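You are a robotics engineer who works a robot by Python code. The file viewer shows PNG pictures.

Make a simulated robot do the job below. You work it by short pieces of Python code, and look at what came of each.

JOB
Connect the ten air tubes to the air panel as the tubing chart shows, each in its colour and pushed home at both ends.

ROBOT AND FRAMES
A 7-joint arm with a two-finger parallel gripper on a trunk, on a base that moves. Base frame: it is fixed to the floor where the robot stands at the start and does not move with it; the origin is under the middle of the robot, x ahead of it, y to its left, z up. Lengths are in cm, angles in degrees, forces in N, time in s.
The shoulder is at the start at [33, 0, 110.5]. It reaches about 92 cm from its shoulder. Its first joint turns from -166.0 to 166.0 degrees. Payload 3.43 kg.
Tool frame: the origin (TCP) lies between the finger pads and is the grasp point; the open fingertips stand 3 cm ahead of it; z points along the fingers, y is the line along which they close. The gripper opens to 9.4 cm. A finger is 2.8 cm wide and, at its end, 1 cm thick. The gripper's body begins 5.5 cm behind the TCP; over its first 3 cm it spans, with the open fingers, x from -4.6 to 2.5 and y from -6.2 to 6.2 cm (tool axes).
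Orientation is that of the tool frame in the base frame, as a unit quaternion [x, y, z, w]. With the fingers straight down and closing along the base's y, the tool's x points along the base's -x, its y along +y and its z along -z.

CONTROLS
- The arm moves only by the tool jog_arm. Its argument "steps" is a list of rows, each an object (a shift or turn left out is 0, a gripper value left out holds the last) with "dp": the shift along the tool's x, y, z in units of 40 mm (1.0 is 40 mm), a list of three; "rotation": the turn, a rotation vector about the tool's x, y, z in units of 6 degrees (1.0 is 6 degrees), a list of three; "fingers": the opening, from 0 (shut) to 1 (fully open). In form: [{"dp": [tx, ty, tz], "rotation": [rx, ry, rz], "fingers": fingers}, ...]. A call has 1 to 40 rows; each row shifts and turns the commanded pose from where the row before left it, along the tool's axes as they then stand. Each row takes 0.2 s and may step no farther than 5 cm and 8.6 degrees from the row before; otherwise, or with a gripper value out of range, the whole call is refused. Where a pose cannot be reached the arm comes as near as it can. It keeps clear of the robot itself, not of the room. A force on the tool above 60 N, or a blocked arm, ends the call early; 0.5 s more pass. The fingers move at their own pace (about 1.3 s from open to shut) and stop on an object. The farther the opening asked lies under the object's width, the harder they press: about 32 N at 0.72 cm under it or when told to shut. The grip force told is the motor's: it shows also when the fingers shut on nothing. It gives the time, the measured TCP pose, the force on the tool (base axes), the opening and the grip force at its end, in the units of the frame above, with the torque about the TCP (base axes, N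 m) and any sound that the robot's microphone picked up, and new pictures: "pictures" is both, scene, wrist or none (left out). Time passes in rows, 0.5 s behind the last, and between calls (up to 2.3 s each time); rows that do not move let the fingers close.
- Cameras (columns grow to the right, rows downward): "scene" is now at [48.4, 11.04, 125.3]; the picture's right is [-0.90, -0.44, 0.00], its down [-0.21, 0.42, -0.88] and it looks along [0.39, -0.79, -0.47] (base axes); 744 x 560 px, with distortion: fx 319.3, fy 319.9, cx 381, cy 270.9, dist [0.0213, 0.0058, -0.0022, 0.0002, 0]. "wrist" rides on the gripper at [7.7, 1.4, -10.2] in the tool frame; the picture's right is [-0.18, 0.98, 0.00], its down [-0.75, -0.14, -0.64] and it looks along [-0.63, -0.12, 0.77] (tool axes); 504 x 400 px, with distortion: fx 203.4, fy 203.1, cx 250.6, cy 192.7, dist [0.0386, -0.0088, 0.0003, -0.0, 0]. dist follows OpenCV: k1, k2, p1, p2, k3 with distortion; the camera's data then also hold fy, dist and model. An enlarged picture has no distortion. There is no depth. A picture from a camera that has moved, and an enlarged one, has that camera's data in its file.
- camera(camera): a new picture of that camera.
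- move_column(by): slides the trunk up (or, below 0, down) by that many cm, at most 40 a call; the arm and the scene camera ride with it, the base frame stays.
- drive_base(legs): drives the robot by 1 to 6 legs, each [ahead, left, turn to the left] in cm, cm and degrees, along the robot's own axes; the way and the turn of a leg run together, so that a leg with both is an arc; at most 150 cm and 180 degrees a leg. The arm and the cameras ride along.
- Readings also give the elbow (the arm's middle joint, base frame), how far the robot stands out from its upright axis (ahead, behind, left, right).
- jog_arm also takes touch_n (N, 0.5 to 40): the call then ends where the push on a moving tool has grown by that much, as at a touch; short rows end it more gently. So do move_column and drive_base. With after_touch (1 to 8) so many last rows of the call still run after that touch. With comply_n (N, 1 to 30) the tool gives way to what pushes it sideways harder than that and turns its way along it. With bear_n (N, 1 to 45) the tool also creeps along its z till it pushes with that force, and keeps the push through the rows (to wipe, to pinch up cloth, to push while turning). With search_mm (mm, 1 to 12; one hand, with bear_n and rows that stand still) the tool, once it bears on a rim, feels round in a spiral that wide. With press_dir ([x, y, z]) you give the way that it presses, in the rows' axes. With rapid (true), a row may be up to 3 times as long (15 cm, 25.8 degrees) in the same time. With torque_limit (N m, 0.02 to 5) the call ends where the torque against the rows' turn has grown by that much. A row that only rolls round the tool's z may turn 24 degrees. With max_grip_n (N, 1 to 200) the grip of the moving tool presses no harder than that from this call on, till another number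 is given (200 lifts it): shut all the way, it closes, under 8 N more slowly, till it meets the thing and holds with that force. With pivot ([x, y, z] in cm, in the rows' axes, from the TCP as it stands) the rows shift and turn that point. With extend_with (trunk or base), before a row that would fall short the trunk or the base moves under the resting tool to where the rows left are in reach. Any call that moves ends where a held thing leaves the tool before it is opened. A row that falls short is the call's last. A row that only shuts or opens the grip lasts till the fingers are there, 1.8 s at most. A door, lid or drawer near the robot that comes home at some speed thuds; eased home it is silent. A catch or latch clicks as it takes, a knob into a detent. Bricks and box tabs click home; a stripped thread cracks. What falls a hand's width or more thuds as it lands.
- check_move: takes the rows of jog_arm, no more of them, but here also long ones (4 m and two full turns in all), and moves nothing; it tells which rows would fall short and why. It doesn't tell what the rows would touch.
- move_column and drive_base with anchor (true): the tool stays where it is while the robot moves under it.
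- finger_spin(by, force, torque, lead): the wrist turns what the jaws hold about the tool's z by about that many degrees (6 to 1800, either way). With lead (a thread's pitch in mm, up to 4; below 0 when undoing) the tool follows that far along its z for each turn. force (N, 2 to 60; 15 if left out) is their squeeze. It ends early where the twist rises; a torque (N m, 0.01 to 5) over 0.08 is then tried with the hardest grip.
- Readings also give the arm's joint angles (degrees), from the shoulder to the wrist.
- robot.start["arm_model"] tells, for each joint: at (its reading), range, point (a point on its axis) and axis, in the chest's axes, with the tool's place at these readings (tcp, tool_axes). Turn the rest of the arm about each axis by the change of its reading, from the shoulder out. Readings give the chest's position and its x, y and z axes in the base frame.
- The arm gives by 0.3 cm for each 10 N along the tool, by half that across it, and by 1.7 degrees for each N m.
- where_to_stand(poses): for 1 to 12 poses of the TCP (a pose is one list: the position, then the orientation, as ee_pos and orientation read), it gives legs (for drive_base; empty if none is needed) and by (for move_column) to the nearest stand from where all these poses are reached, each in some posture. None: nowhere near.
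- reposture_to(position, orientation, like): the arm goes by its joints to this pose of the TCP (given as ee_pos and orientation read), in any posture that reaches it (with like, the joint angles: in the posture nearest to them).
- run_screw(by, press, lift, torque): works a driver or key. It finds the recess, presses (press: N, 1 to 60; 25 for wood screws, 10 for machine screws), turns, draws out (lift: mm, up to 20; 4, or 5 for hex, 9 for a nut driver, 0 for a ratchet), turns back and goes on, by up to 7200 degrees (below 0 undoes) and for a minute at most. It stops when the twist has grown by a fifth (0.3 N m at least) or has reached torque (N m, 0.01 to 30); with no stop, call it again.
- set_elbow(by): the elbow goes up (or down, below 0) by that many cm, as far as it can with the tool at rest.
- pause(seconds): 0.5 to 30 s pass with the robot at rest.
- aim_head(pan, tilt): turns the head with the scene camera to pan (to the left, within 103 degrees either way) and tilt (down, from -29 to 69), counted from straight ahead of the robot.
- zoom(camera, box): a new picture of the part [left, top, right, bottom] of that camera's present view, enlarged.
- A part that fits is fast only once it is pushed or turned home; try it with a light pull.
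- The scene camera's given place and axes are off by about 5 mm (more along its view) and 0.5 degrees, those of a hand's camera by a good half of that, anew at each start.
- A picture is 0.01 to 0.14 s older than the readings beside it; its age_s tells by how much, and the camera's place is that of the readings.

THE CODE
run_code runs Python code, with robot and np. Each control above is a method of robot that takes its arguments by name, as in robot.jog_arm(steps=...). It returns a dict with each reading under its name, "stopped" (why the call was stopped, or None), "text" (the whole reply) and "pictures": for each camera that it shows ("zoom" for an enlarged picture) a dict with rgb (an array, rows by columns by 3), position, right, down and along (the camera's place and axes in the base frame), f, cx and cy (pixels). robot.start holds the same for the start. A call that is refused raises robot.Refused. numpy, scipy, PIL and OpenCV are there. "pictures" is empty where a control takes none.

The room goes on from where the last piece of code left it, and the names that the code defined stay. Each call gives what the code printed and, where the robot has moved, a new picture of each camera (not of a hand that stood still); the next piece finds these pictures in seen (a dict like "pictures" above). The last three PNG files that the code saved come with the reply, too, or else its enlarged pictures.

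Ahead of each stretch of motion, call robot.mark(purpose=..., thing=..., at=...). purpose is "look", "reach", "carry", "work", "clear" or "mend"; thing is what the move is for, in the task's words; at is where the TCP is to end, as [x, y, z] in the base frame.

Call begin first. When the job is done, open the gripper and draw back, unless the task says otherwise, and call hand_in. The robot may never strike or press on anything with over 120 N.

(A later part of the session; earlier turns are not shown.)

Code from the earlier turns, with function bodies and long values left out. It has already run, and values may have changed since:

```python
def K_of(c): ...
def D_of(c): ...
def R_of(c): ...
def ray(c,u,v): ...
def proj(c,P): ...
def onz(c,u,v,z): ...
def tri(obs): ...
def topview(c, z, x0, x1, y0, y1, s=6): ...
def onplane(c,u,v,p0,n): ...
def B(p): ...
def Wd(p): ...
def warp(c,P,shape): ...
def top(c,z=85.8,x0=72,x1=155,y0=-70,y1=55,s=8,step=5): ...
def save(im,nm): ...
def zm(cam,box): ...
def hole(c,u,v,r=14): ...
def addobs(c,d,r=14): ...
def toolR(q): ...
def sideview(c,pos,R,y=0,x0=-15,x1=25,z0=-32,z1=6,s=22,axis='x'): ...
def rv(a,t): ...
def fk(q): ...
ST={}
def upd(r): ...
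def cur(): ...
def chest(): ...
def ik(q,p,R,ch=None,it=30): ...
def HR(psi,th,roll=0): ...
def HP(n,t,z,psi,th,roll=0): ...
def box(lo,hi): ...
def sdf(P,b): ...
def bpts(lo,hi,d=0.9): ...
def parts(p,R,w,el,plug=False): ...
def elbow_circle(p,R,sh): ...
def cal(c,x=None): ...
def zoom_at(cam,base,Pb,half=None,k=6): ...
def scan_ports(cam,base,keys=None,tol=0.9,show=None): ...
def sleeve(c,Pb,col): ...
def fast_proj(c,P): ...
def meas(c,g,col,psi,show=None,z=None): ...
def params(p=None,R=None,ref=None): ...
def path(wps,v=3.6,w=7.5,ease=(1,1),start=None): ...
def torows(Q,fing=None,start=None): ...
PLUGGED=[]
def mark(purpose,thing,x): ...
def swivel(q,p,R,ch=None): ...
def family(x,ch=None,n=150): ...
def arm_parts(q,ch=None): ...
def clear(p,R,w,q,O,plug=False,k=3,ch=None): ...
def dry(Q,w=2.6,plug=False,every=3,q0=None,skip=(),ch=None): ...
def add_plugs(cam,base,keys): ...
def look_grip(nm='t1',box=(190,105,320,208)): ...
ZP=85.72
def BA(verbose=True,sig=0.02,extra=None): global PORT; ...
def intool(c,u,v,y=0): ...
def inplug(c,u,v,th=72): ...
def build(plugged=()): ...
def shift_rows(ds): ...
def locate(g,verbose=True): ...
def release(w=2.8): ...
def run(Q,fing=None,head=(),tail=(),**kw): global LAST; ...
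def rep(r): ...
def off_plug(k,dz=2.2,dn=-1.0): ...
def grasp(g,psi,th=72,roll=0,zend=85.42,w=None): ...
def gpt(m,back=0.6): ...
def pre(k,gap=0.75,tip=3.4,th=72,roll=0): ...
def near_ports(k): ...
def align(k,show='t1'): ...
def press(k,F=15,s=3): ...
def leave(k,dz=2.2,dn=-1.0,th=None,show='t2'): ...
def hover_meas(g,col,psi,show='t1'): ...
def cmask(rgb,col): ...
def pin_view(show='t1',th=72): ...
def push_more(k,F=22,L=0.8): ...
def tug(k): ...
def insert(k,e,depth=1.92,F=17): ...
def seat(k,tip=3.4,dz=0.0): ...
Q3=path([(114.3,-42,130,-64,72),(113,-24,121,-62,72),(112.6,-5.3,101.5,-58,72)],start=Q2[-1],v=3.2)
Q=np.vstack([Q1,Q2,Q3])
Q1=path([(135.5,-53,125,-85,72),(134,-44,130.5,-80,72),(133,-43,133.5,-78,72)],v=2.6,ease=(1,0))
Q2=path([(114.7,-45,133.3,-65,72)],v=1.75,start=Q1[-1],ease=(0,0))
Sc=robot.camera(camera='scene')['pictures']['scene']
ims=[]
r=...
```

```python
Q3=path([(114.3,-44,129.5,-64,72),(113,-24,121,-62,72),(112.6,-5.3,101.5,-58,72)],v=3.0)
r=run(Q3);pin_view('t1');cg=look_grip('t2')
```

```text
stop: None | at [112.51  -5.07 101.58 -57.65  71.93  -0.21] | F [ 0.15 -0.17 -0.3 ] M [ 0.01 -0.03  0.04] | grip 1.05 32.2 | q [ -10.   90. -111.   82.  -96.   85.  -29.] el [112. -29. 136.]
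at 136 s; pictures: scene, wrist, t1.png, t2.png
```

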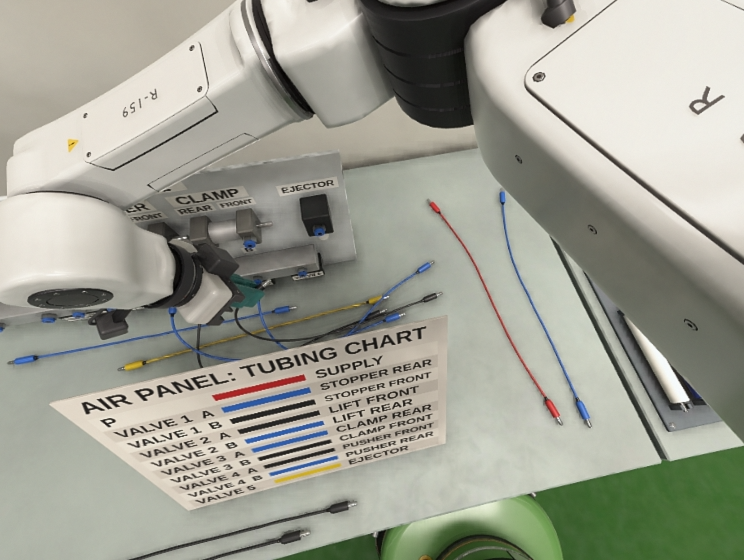

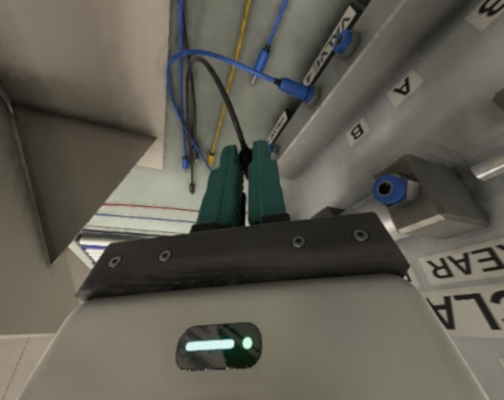

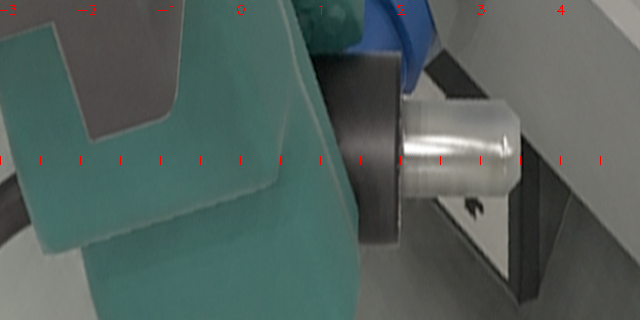

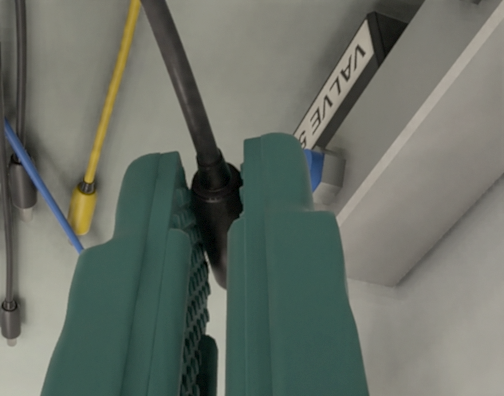

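```python
Q=path([(113.3,-0.5,95.8,-42,72),(114.1,1.2,93.9,-15,72),pre('A4',tip=3.5)],v=2.5,w=6.5);dry(Q,plug=72,w=1.2,every=0)
r=run(Q)
ok=seat('A4',3.5,dz=-0.05);cg=look_grip('t2')
```

```text
n 12 tight: [(1.0, 'pin', 'fA4', 9), (1.3, 'cam', 'chart', 8), (1.3, 'cam', 'rib2', 10), (1.5, 'pin', 'plugB4', 4), (1.7, 'fing', 'plugB4', 6), (1.8, 'body', 'fCR', 1)]
stop: None | at [114.18   1.32  93.15  -0.06  71.91   0.27] | F [-0.35  0.52  0.2 ] M [ 0.02 -0.    0.03] | grip 1.05 32.3 | q [ -15.   85. -118.   77. -109.   64.  -78.] el [111. -27. 133.]
true-read [-0.08 -0.09 -0.03 -0.03  0.01 -0.02] res 0.1 ['B2', 'V5']
A4 to go [ 4.19  0.23 -0.12]
   by reading [ 4.11  0.14 -0.2 ]
stop: stopped in row 11: the force on the tool changed by as much as was ask | at [116.35   1.51  92.92  -0.29  72.14   0.16] | F [-2.24 -0.52 -0.5 ] M [-0.02  0.1  -0.02] | grip 1.05 31.7 | q [ -14.   85. -118.   74. -108.   63.  -82.] el [111. -27. 133.]
   ['heard: snap']
   G-port [-1.94  0.06 -0.07]
   light pull: holds -0.0 [-0.29 -0.81 -1.8 ]
at 143 s; pictures: scene, wrist, t1.png, t2.png
```

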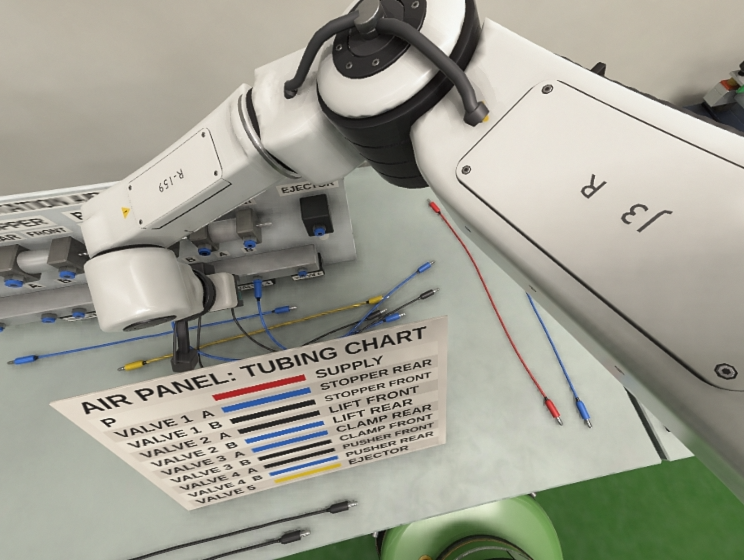

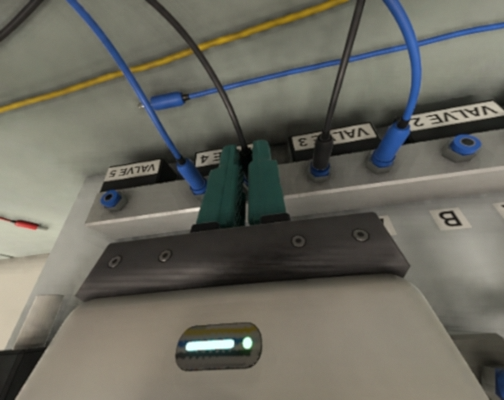

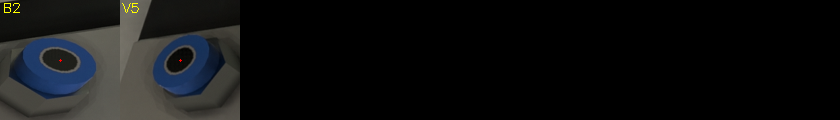

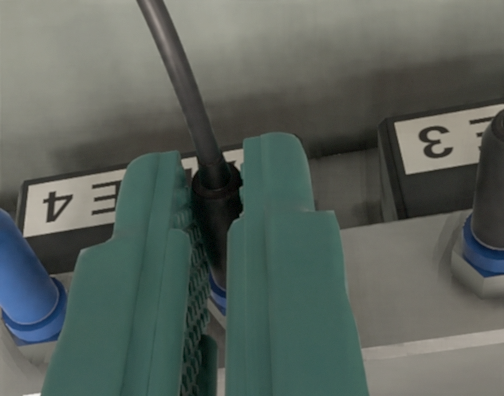

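```python
leave('A4',dn=-1.0,th=72)
Sc=robot.camera(camera='scene')['pictures']['scene']
c=zoom_at('scene',Sc,[113,-28,ZP],k=4);save(top(cal(c),ZP,100,128,-44,-10,s=26,step=2),'t1')
print(meas(c,np.array([112.,-34]),'black',-80,'t3'))
```

```text
stop: None | at [115.27   1.49  95.12   0.29  71.92   0.21] | F [ 0.05 -0.19  0.  ] M [ 0.01 -0.02 -0.01] | grip 2.78 0.1 | q [ -14.   87. -117.   78. -107.   64.  -80.] el [111. -27. 134.]
[112.24 -34.24 -75.78   3.46   1.11]
at 145 s; pictures: scene, wrist, t2.png, t1.png, t3.png
```

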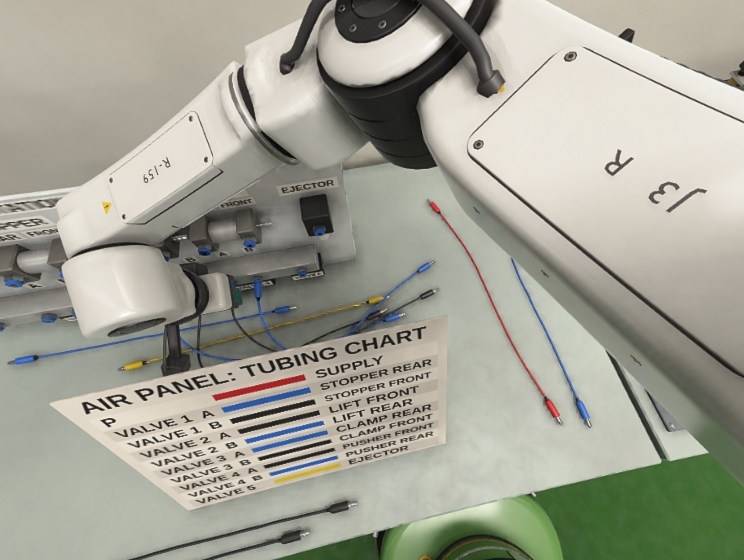

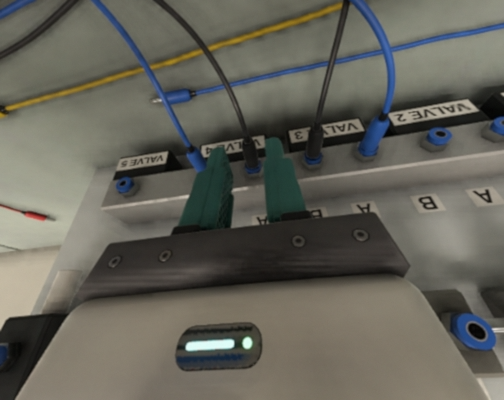

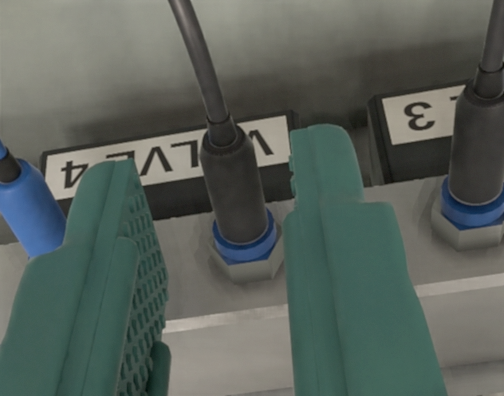

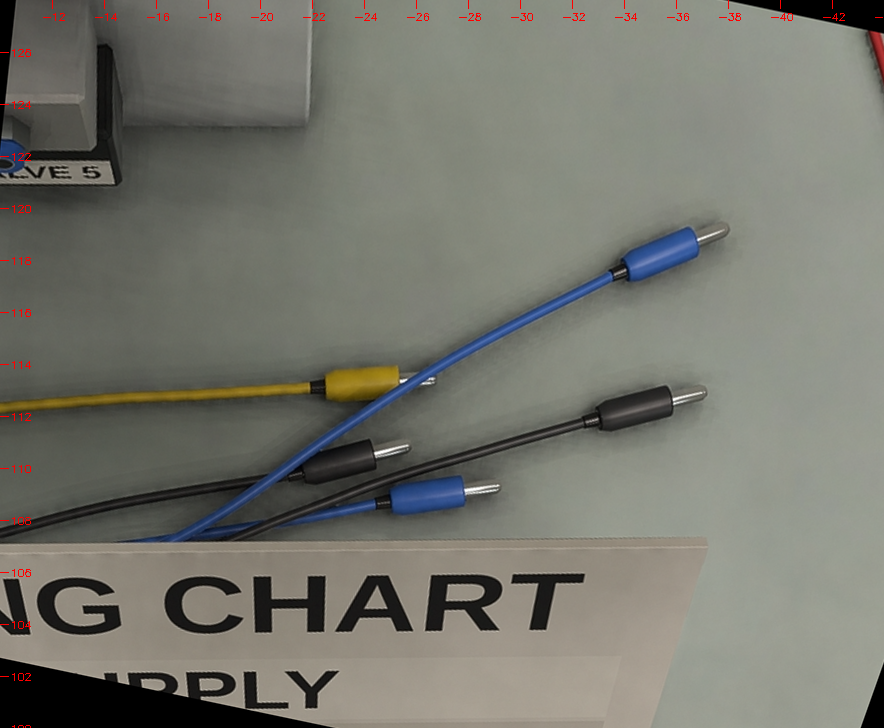

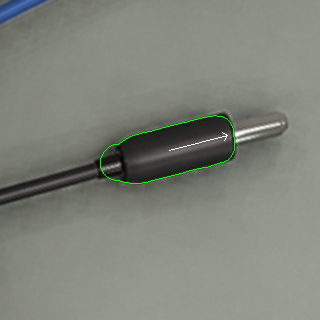

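```python
def go(wps,w=3.0,plug=False,fing=None,minc=0.5,skip=(('fing','table'),('pin','table')),**kw):
    Q=path(wps,**{k:v for k,v in kw.items() if k in('v','ease')},w=kw.get('rot',7.5))
    O=build(PLUGGED);q=ST['joint angles'];worst={}
    for i,x in enumerate(Q):
        p,R=HP(*x);q,e,el=ik(q,p,R)
        for d,a,b in clear(p,R,w,q,O,plug,k=12):
            if (a,b) not in skip and d<worst.get((a,b),(9,))[0]:worst[(a,b)]=(d,i)
    ws=sorted([(v[0],*k,v[1]) for k,v in worst.items()]);t=robot.check_move(steps=torows(Q)[:40])['text']
    print('rows',len(Q),'tight',ws[:4],'q',q.round(0),t)
    if (ws and ws[0][0]<minc) or not t.startswith('every') or kw.get('test'): print('NOT RUN');return None
    return run(Q,fing)
def grasp(g,psi,th=72,roll=0,w=None):
    z0=params()[2];zt=85.65-0.85*(1.4*np.cos(np.radians(72))-1.4*abs(np.cos(np.radians(th))))
    Q=path([(g[0],g[1],min(z0-.5,zt+1.5),psi,th,roll)],v=2.2,w=6,ease=(0,0))
    Q=np.vstack([Q,[(g[0],g[1],zt+d,psi,th,roll) for d in(0.7,0.3,0.1,-0.1,-0.3)]])
    r=run(Q,None if w is None else {0:w},tail=[{'fingers':0.0},{},{}],touch_n=3,after_touch=3)
    if ST['finger_force']<25: r=upd(robot.jog_arm(steps=[{'fingers':0.0}]));rep(r)
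    return r
mark('reach','free end of the black tube from valve 4 A',(112.15,-33.9,ZP,-76,72))
r=go([(115.3,-22,95.3,0,72),(114.5,-33,94,-25,72),(112.15,-33.9,89.3,-76,72)])
if r: m=hover_meas((112.2,-34.3),'black',-76)
```

```text
rows 19 tight [(1.1, 'fing', 'plugB4', 0), (1.2, 'box', 'fEJ', 4), (1.2, 'fing', 'plugA4', 0), (1.3, 'box', 'fCF', 1)] q [  29.   82. -125.  103. -115.   75.  -20.] every row is in reach
stop: None | at [112.23 -33.95  89.36 -76.4   72.02  -0.11] | F [-0.01 -0.73  0.2 ] M [-0.01  0.01  0.  ] | grip 2.78 0.1 | q [  29.   83. -125.  104. -114.   75.  -19.] el [109. -54. 131.]
plug [112.32 -34.13 -79.42   4.12   1.14]
at 149 s; pictures: scene, wrist, t1.png
```

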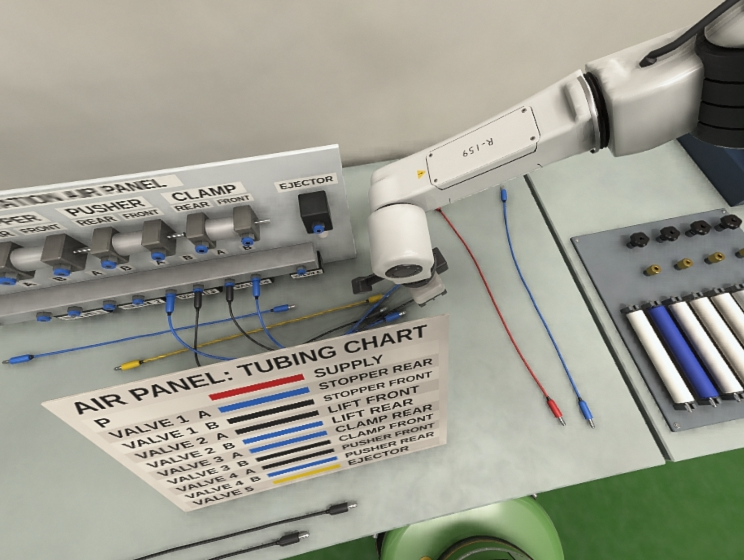

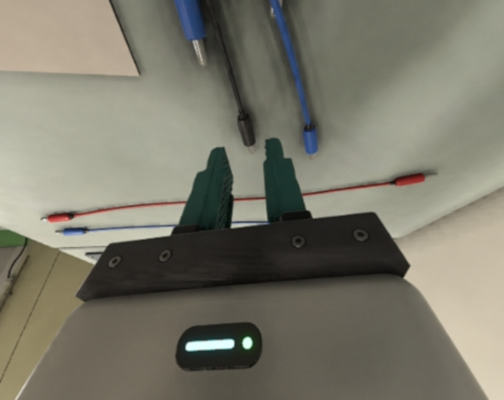

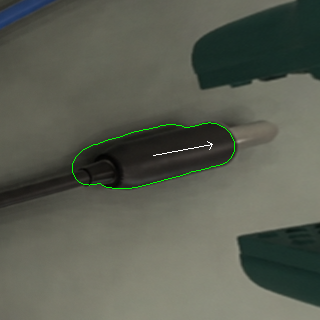

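```python
CUR='black tube'
r=grasp((112.17,-33.95),-76);cg=look_grip('t2')
if 0.9<ST['grip_width']<1.2:
    mark('carry','black tube to pusher front',pre('PF'))
    r=go([(112,-32,95,-76,72),(111.5,-23,109,-68,72),(112,-10,114.5,-45,72),(113.3,2.5,110.5,-14,72),pre('PF')],w=1.2,plug=72,v=3.0)
    if r: e=align('PF');cg=look_grip('t3')
```

```text
stop: None | at [111.99 -33.88  85.66 -75.81  71.77   0.05] | F [0.93 0.78 0.5 ] M [-0.01  0.02 -0.01] | grip 1.01 32.0 | q [  28.   80. -128.  100. -117.   73.  -19.] el [109. -53. 128.]
   ['mean force: [-0.81, -0.31, 1.16]', 'a touch in row 7; it went on from row 8']
rows 22 tight [(1.0, 'pin', 'fPF', 21), (2.2, 'pin', 'cyl', 21), (2.8, 'fing', 'fPF', 21), (2.9, 'wrist', 'panel', 3)] q [ -15.   93. -105.   79. -102.   77.  -83.] every row is in reach
stop: None | at [114.25   5.62 105.95  -0.    71.75  -0.07] | F [-0.23  0.46  0.  ] M [0.03 0.01 0.  ] | grip 1.01 31.3 | q [ -15.   94. -106.   79. -102.   76.  -83.] el [111. -26. 138.]
true-read [ 0.03 -0.03 -0.08  0.09  0.06 -0.02] res 0.3 ['SR', 'SF', 'PR', 'CR', 'CF', 'EJ', 'B2']
PF to go [ 4.03 -0.04  0.13]
at 158 s; pictures: scene, wrist, t2.png, t1.png, t3.png
```

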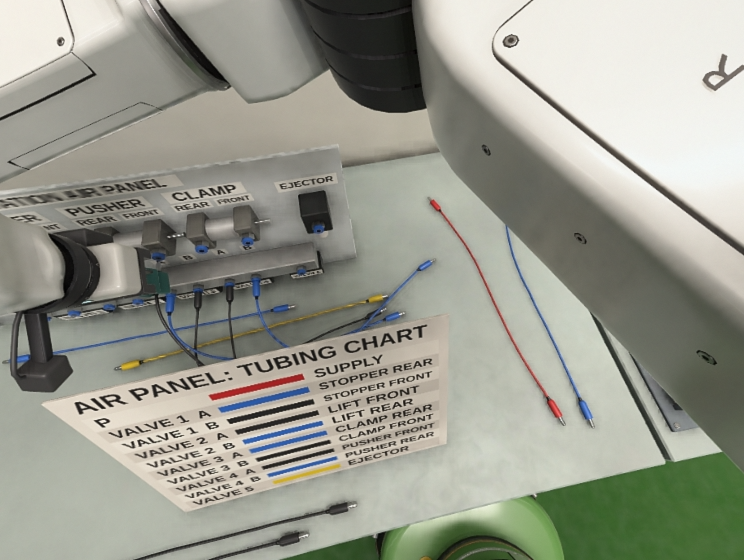

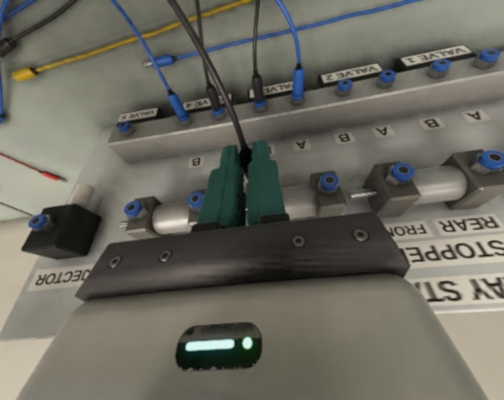

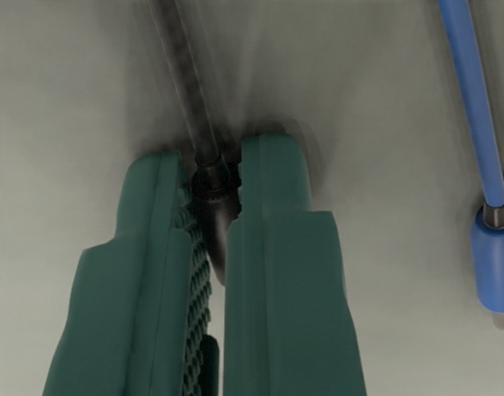

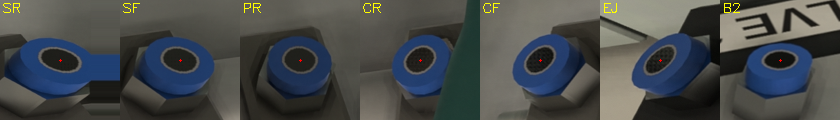

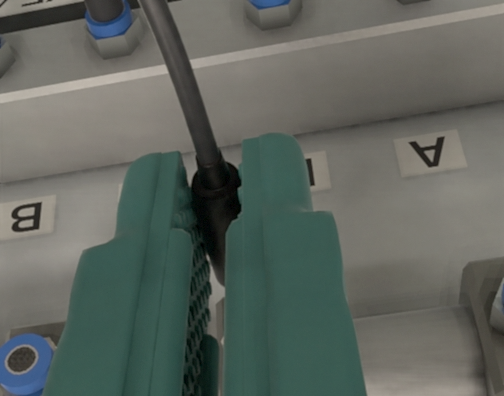

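```python
if seat('PF',3.4):
    leave('PF',dn=-1.0,th=72)
    CUR='blue tube'
    mark('reach','free end of the blue tube from valve 4 B',(117.87,-34.9,ZP,-66,72))
    r=go([(114.6,-10,109,-12,72),(115,-29,104,-48,72),(117.87,-34.9,89.3,-66,72)])
    if r: m=hover_meas((118.1,-35.3),'blue',-66)
```

```text
true-read [ 0.03 -0.03 -0.08  0.09  0.06 -0.02] res 0.3 ['SR', 'SF', 'PR', 'CR', 'CF', 'EJ', 'B2']
PF to go [ 4.03 -0.04  0.13]
   by reading [ 4.06 -0.07  0.04]
stop: stopped in row 11: the force on the tool changed by as much as was ask | at [116.35   5.46 106.14   0.27  72.71  -0.01] | F [-2.38  1.83  0.4 ] M [0.04 0.06 0.  ] | grip 1.01 32.3 | q [ -15.   93. -106.   75. -100.   76.  -87.] el [111. -26. 138.]
   ['heard: snap']
   G-port [-1.96 -0.08  0.14]
   light pull: holds -0.01 [-1.45  0.74 -1.4 ]
stop: None | at [115.38   5.43 108.34   0.5   72.37   0.  ] | F [-0.4  -0.42  0.1 ] M [-0.01 -0.02 -0.01] | grip 2.81 0.1 | q [ -14.   96. -105.   78.  -99.   77.  -86.] el [111. -26. 140.]
rows 16 tight [(1.5, 'fing', 'plugPF', 0), (2.1, 'fing', 'fEJ', 6), (2.4, 'fing', 'cyl', 7), (2.6, 'fing', 'fPF', 0)] q [  30.   84. -124.   97. -114.   72.  -36.] every row is in reach
stop: None | at [117.77 -34.9   89.13 -66.19  71.96   0.08] | F [-0.74  0.42  0.4 ] M [-0.   -0.03 -0.01] | grip 2.81 0.1 | q [  29.   85. -125.   97. -114.   70.  -36.] el [110. -54. 131.]
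plug [118.38 -35.75 -69.26   3.13   1.08]
at 167 s; pictures: scene, wrist, t2.png, t1.png
```

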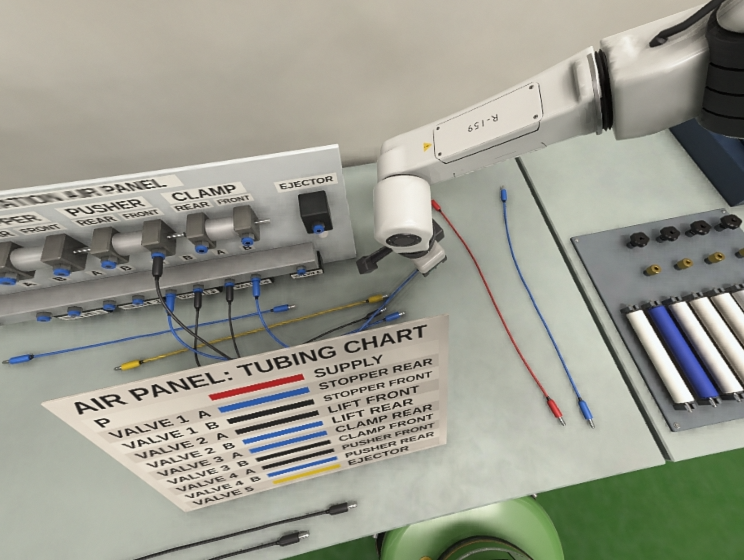

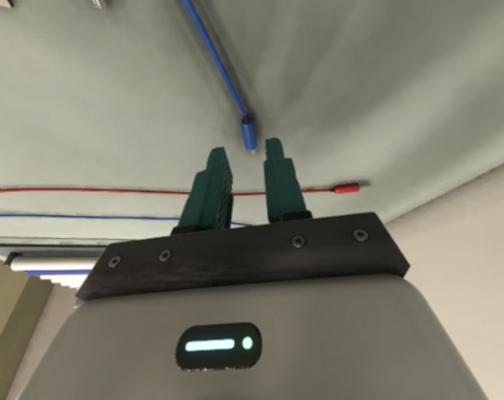

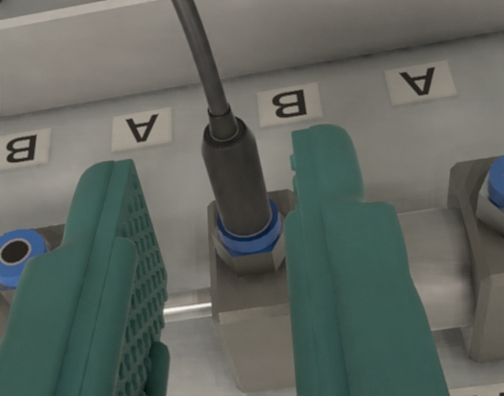

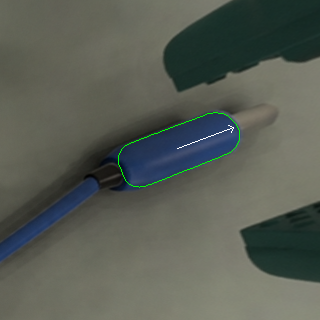

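```python
r=grasp(gpt(m,0.8),m[2]);cg=look_grip('t2')
if 0.9<ST['grip_width']<1.2:
    mark('carry','blue tube to pusher rear',pre('PR'))
    r=go([(116.5,-33,96,-68,72),(112.5,-23,110,-62,72),(112,-6,115.5,-38,72),(113.2,8.5,111.5,-10,72),pre('PR')],w=1.2,plug=72,v=3.0)
    if r: e=align('PR');cg=look_grip('t3')
```

```text
stop: None | at [118.21 -35.05  85.64 -69.32  71.99   0.08] | F [ 0.82 -0.71  1.4 ] M [0.02 0.01 0.01] | grip 1.01 31.8 | q [  28.   81. -126.   91. -115.   69.  -35.] el [110. -53. 129.]
   ['mean force: [0.12, -0.35, 1.25]', 'a touch in row 6; it went on from row 7']
rows 25 tight [(0.9, 'pin', 'fPR', 24), (2.2, 'pin', 'cyl', 24), (2.4, 'wrist', 'panel', 3), (2.8, 'fing', 'fPR', 24)] q [ -25.   92. -105.   64. -100.   77.  -88.] every row is in reach
stop: None | at [114.12  11.92 106.02   0.28  71.79   0.11] | F [-0.81 -0.43  0.6 ] M [-0.01  0.01  0.02] | grip 1.01 31.9 | q [ -25.   92. -106.   64.  -99.   76.  -88.] el [108. -20. 137.]
true-read [ 0.03 -0.   -0.04  0.08  0.07 -0.06] res 0.4 ['LF', 'SR', 'SF', 'CR', 'CF', 'B1', 'A2', 'B2']
PR to go [4.19 0.04 0.02]
at 176 s; pictures: scene, wrist, t2.png, t1.png, t3.png
```

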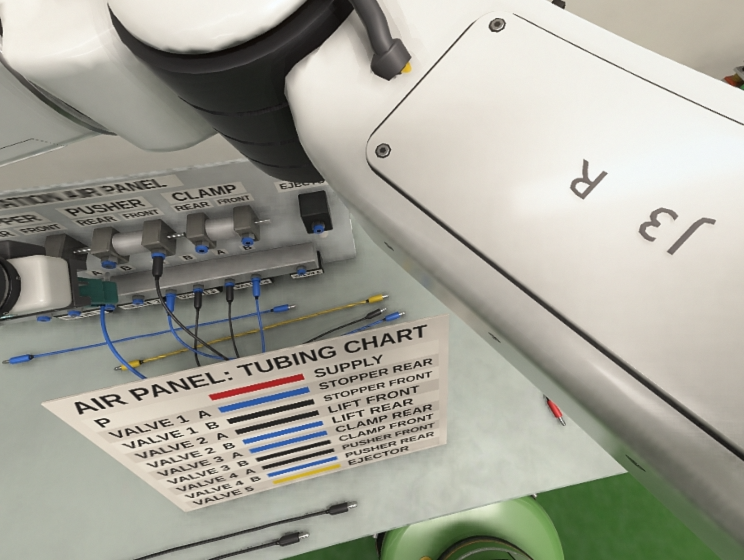

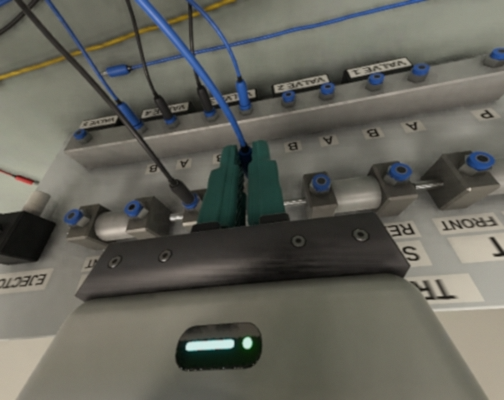

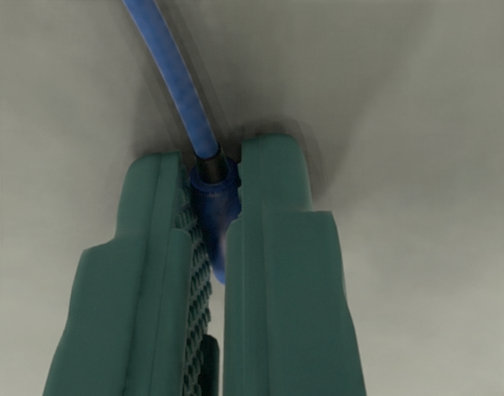

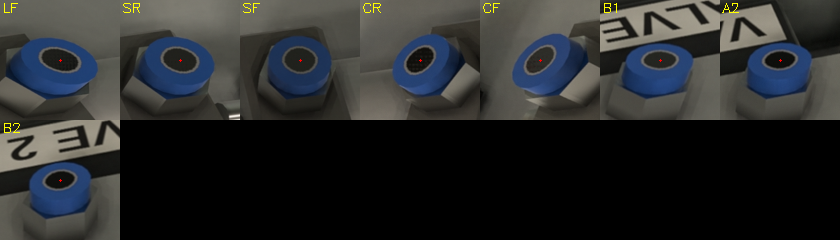

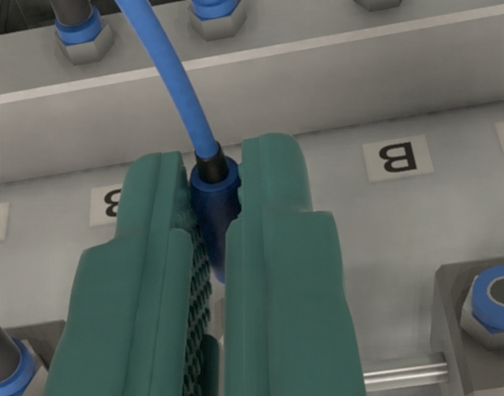

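```python
if seat('PR',3.25):
    leave('PR',dn=-1.0,th=72)
    for th in (72,82,90):
        print(th);go([(114.5,-5,110,-15,72),(111.5,-24,106,-60,(72+th)/2),(109,-26,96,-85,th),(109,-26,85.6,-85,th)],w=2.2,test=True)
```

```text
true-read [ 0.03 -0.   -0.04  0.08  0.07 -0.06] res 0.4 ['LF', 'SR', 'SF', 'CR', 'CF', 'B1', 'A2', 'B2']
PR to go [4.19 0.04 0.02]
   by reading [ 4.21  0.03 -0.02]
stop: stopped in row 12: the force on the tool changed by as much as was ask | at [116.46  11.92 106.08   0.    72.44  -0.17] | F [-2.77 -0.87  1.  ] M [-0.    0.08 -0.03] | grip 1.01 32.3 | q [ -25.   92. -106.   59.  -98.   76.  -93.] el [108. -20. 137.]
   ['heard: snap']
   G-port [-1.88 -0.02  0.08]
   light pull: holds -0.01 [ 0.02 -1.55  0.7 ]
stop: None | at [115.5   11.91 108.27  -0.08  72.01   0.02] | F [ 0.68  0.92 -0.1 ] M [ 0.01 -0.01  0.02] | grip 2.78 0.0 | q [ -24.   94. -105.   62.  -98.   77.  -91.] el [108. -20. 138.]
72
rows 20 tight [(-1.3, 'wrist', 'fEJ', 19), (-0.4, 'wrist', 'cyl', 18), (-0.3, 'fore', 'fEJ', 19), (0.8, 'fore', 'cyl', 18)] q [  15.   78. -126.   96. -110.   74.   -4.] every row is in reach
NOT RUN
82
rows 20 tight [(0.8, 'wrist', 'cyl', 18), (1.5, 'fing', 'plugPR', 0), (1.7, 'fore', 'cyl', 18), (1.8, 'fing', 'foot', 19)] q [  24.   77. -125.  100. -113.   67.   -8.] every row is in reach
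NOT RUN
90
rows 20 tight [(1.5, 'fing', 'plugPR', 0), (1.8, 'fing', 'foot', 19), (2.1, 'fing', 'plugPF', 1), (2.5, 'fing', 'fPR', 0)] q [  31.   76. -124.  102. -114.   62.  -13.] every row is in reach
NOT RUN
at 183 s; pictures: scene, wrist, t1.png, t2.png
```

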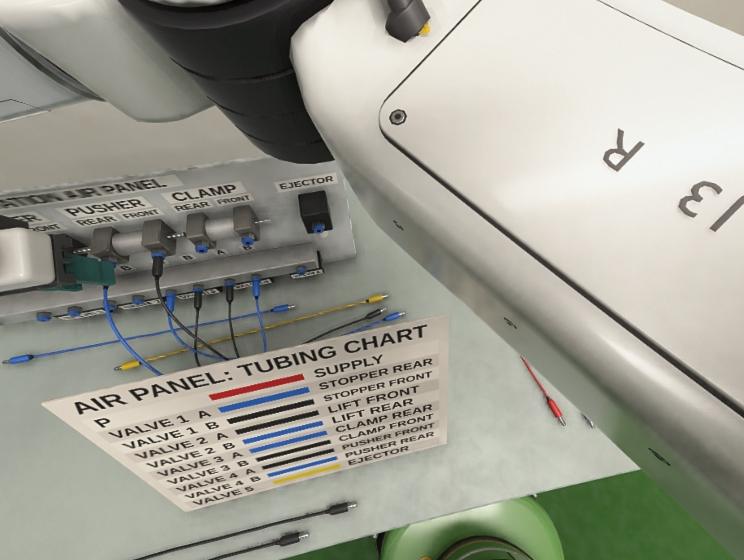

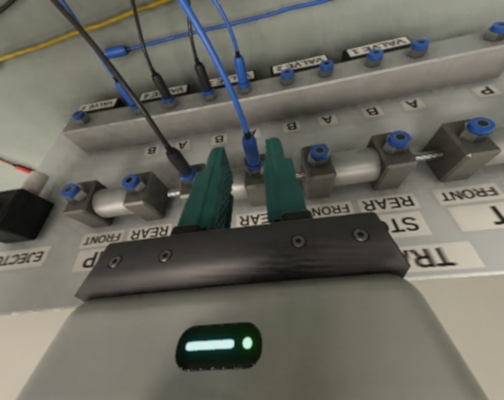

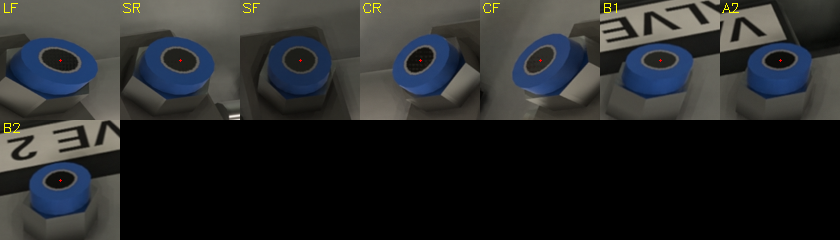

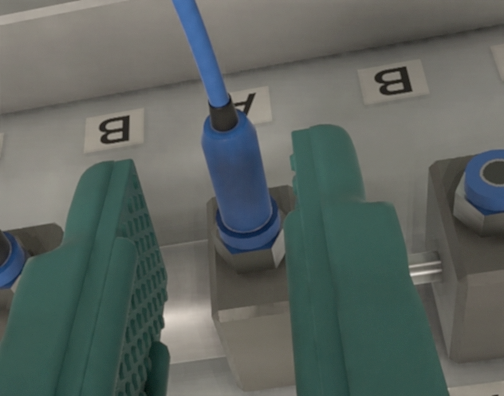

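```python
mark('reach','free end of the blue tube from valve 3 A',(108.8,-26,ZP,-85,90))
r=go([(114.5,-5,110,-15,73),(111.5,-23,106,-60,82),(109,-26,97,-85,90),(108.8,-26,88.3,-85,90)],w=2.2,fing={2:2.0})
if r:
    m=hover_meas((109.2,-26),'blue',-85)
    c=zoom_at('wrist',robot.camera(camera='wrist')['pictures']['wrist'],[109.5,-25,ZP],k=3);save(top(cal(c),ZP,105,115,-31,-19,s=60,step=1),'t2')
```

```text
rows 19 tight [(1.5, 'fing', 'plugPR', 0), (2.1, 'fing', 'plugPF', 1), (2.5, 'fing', 'fPR', 0), (2.7, 'fing', 'cyl', 0)] q [  31.   79. -122.  106. -112.   63.  -12.] every row is in reach
stop: None | at [108.92 -26.13  88.24 -84.8   89.81  -0.31] | F [0.26 0.18 0.5 ] M [-0.   -0.03  0.03] | grip 2.0 0.1 | q [  31.   77. -123.  104. -112.   63.  -13.] el [108. -55. 128.]
plug [108.9  -26.66 -82.02   3.01   1.13]
at 187 s; pictures: scene, wrist, t1.png, t2.png
```

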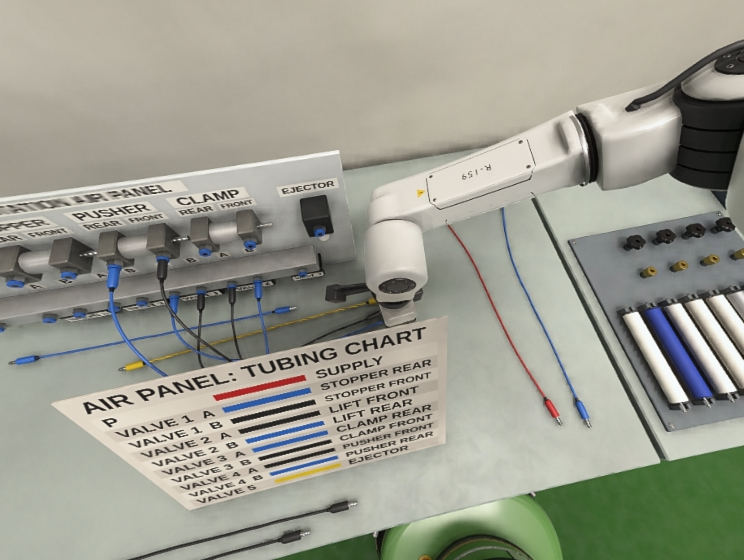

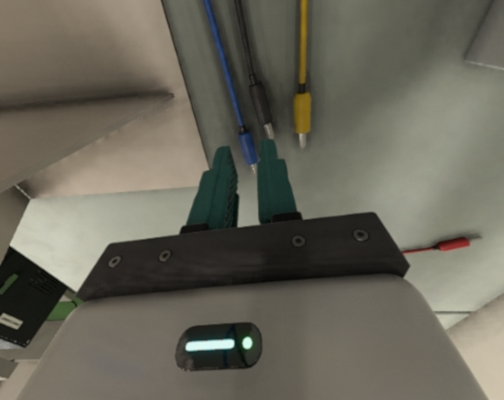

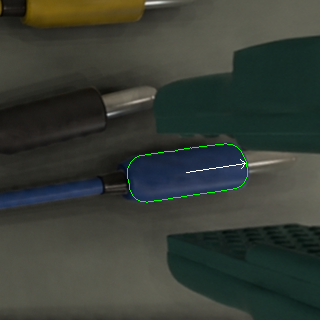

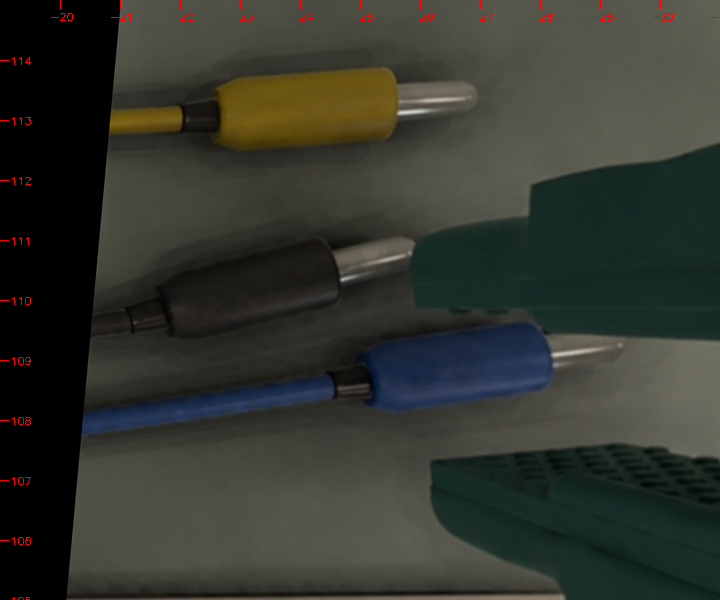

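```python
r=grasp((108.58,-26.35),-82,th=90);cg=look_grip('t2')
```

```text
stop: None | at [108.55 -26.3   86.26 -82.2   90.14  -0.33] | F [-2.83 -1.41  9.3 ] M [-0.1   0.07  0.03] | grip 0.0 25.6 | q [  31.   76. -124.  103. -114.   61.  -16.] el [108. -54. 127.]
   ['mean force: [-1.56, -0.34, 5.99]', 'a touch in row 4; it went on from row 7']
at 190 s; pictures: scene, wrist, t2.png
```

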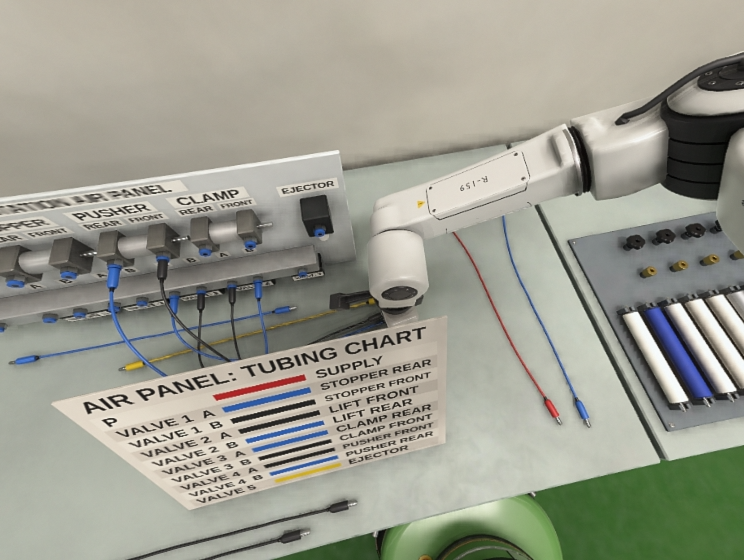

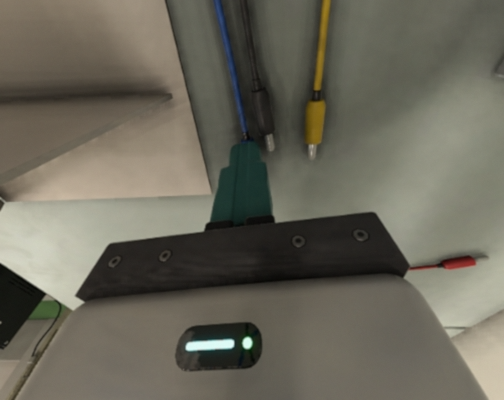

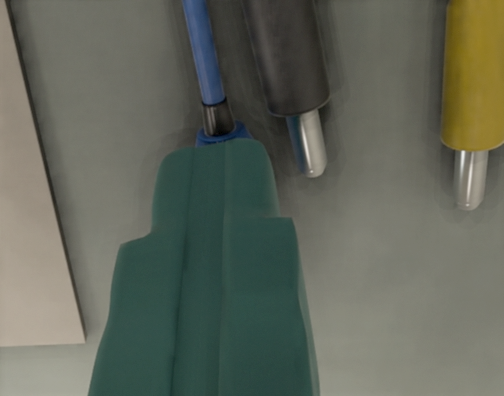

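```python
mark('mend','free end of the blue tube from valve 3 A',(108.8,-28.3,ZP,-82,90))
r=upd(robot.jog_arm(steps=shift_rows([[0.05,-0.5,0.03]]*4+[[0,0,0.6],[0,0.2,1.2]])[:5]+[dict(shift_rows([[0,0.2,1.2]])[0],fingers=2.6/9.4),{},{}]));rep(r)
m=hover_meas((109.1,-27.8),'blue',-85)
c=zoom_at('wrist',robot.camera(camera='wrist')['pictures']['wrist'],[109.5,-27,ZP],k=3);save(top(cal(c),ZP,105,115,-33,-21,s=60,step=1),'t2')
```

```text
stop: None | at [108.9  -28.07  87.98 -82.04  90.18   0.31] | F [ 0.54 -0.06 -0.5 ] M [0.   0.   0.04] | grip 2.61 0.1 | q [  34.   79. -125.  106. -113.   61.  -16.] el [108. -56. 129.]
   ['mean force: [0.04, -0.05, 0.2]']
plug [108.87 -27.29 -82.7    2.97   1.12]
at 192 s; pictures: scene, wrist, t1.png, t2.png
```

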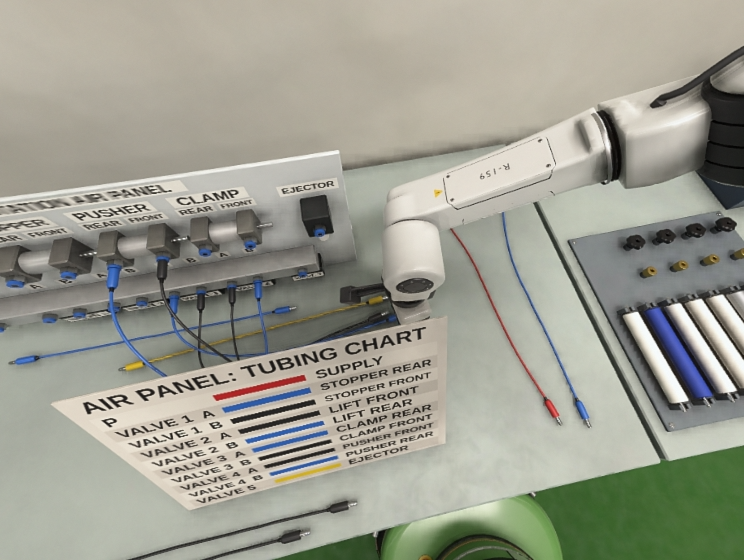

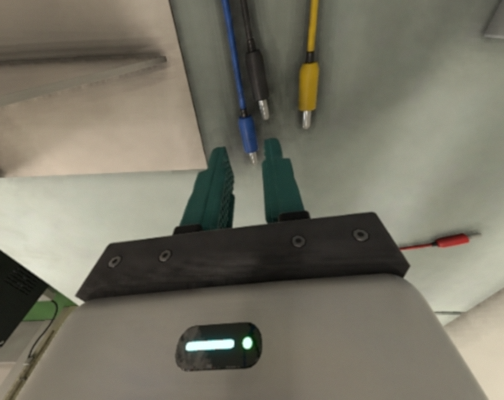

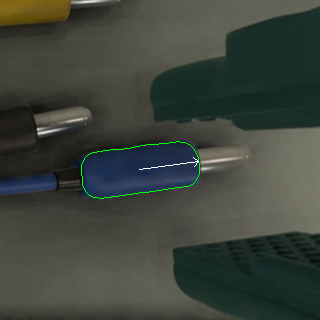

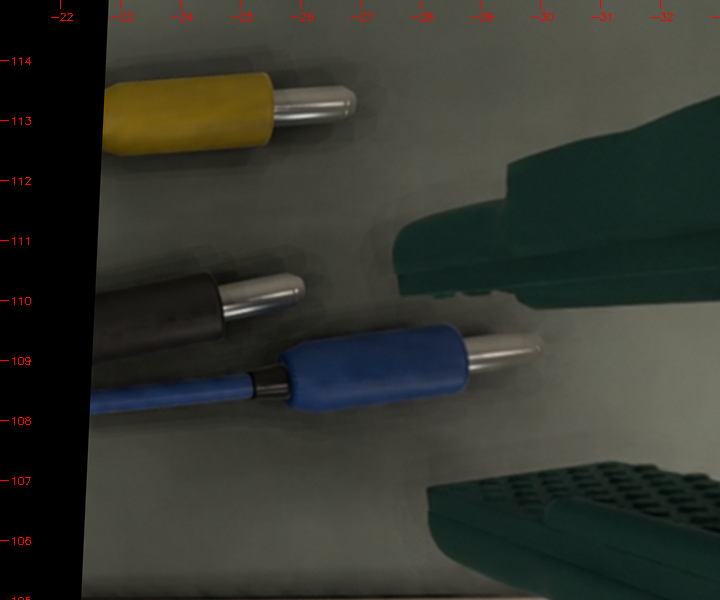

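```python
Q=np.array([(108.6,-27.85,z,-82.7,90,0) for z in (86.9,86.2,85.8,85.55,85.35,85.15,85.0)])
r=run(Q,touch_n=3)
if params()[2]<85.6:
    rows=shift_rows([[-0.05,0.45,0.03],[-0.05,0.45,0]])+[{'fingers':0.0},{},{}]
    r=upd(robot.jog_arm(steps=rows));rep(r)
cg=look_grip('t2')
```

```text
stop: stopped in row 7: the force on the tool changed by as much as was aske | at [108.51 -27.89  85.25 -82.53  89.9   -0.24] | F [-0.28 -0.49  1.1 ] M [0.   0.03 0.04] | grip 2.6 0.1 | q [  32.   76. -126.  102. -115.   60.  -16.] el [107. -55. 127.]
stop: None | at [108.38 -26.95  85.13 -82.53  90.17   0.15] | F [ 0.73 -0.01 -0.8 ] M [-0.    0.01  0.  ] | grip 0.99 32.2 | q [  32.   75. -126.  102. -115.   60.  -16.] el [107. -55. 126.]
   ['mean force: [0.14, 0.25, 0.18]']
at 196 s; pictures: scene, wrist, t2.png
```

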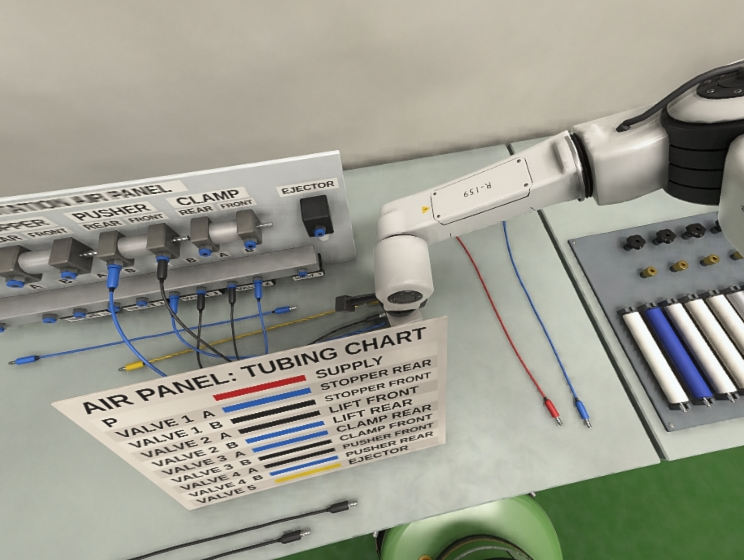

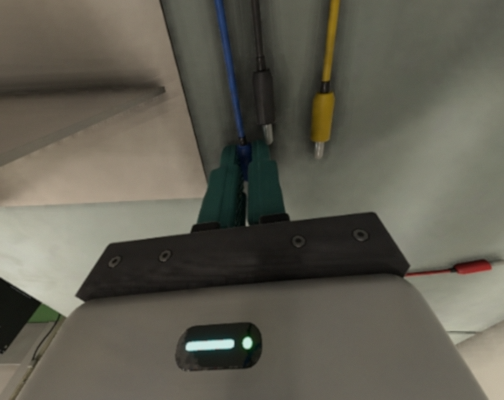

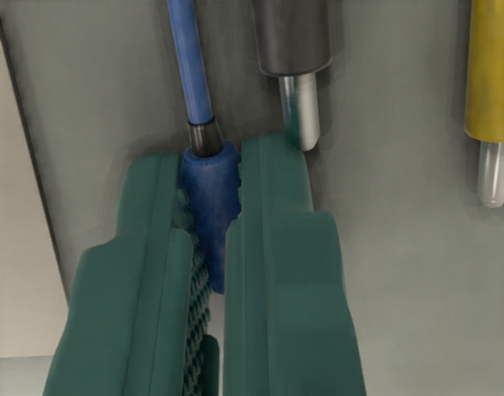

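```python
mark('carry','blue tube to clamp rear',pre('CR',th=90))
r=go([(108.8,-25.5,94,-82,90),(110,-18,106,-70,90),(111.5,-8,110.5,-52,90)],w=1.2,plug=90,v=3.0)
if r: pin_view('t1',th=90);cg=look_grip('t2')
```

```text
rows 14 tight [(1.8, 'fing', 'foot', 0), (2.5, 'wrist', 'chart', 0), (2.7, 'body', 'chart', 4), (3.5, 'pin', 'foot', 0)] q [   8.   95. -101.   97.  -87.   79.  -40.] every row is in reach
stop: None | at [111.75  -7.9  110.56 -52.07  90.03  -0.57] | F [ 0.79 -0.61  0.1 ] M [ 0.   -0.01  0.02] | grip 0.99 32.1 | q [   8.   95. -102.   96.  -86.   78.  -41.] el [113. -40. 140.]
at 199 s; pictures: scene, wrist, t1.png, t2.png
```

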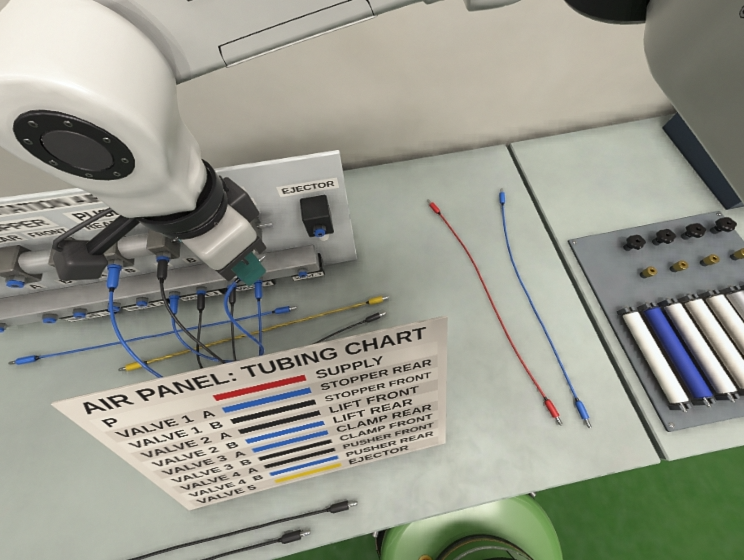

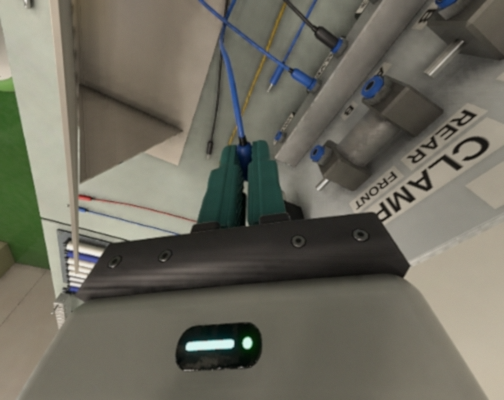

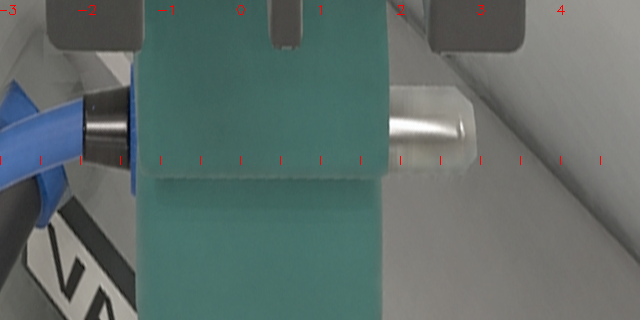

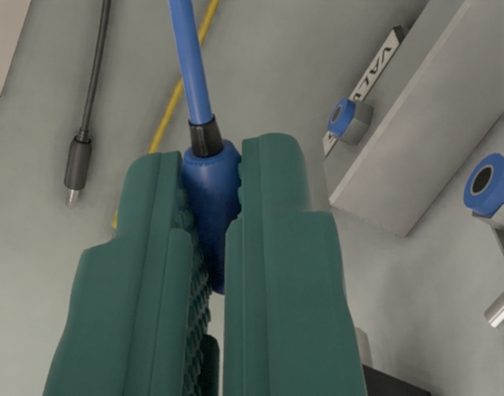

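```python
def ontoolz(c,u,v,z):
    p,R=cur();P=B(onplane(cal(c),u,v,Wd(p+z*R[:,2]),Wd(R[:,2])));return R.T@(P-p)
print('rear centre',ontoolz(cg,209,151,2.4),'boot end',ontoolz(cg,201,121,2.4),'front top',ontoolz(cg,219,293,1.82))
print('finger tip corners',ontoolz(cg,180,152,3.0),ontoolz(cg,243,139,3.0),ontoolz(cg,180,152,2.8),ontoolz(cg,243,139,2.8))
```

```text
rear centre [1.32 0.   2.4 ] boot end [ 1.9  -0.02  2.4 ] front top [-1.35 -0.34  1.82]
finger tip corners [ 1.1  -0.61  3.  ] [1.15 0.58 3.  ] [ 1.2  -0.57  2.8 ] [1.24 0.6  2.8 ]
at 199 s; pictures: none, as the robot has not moved
```

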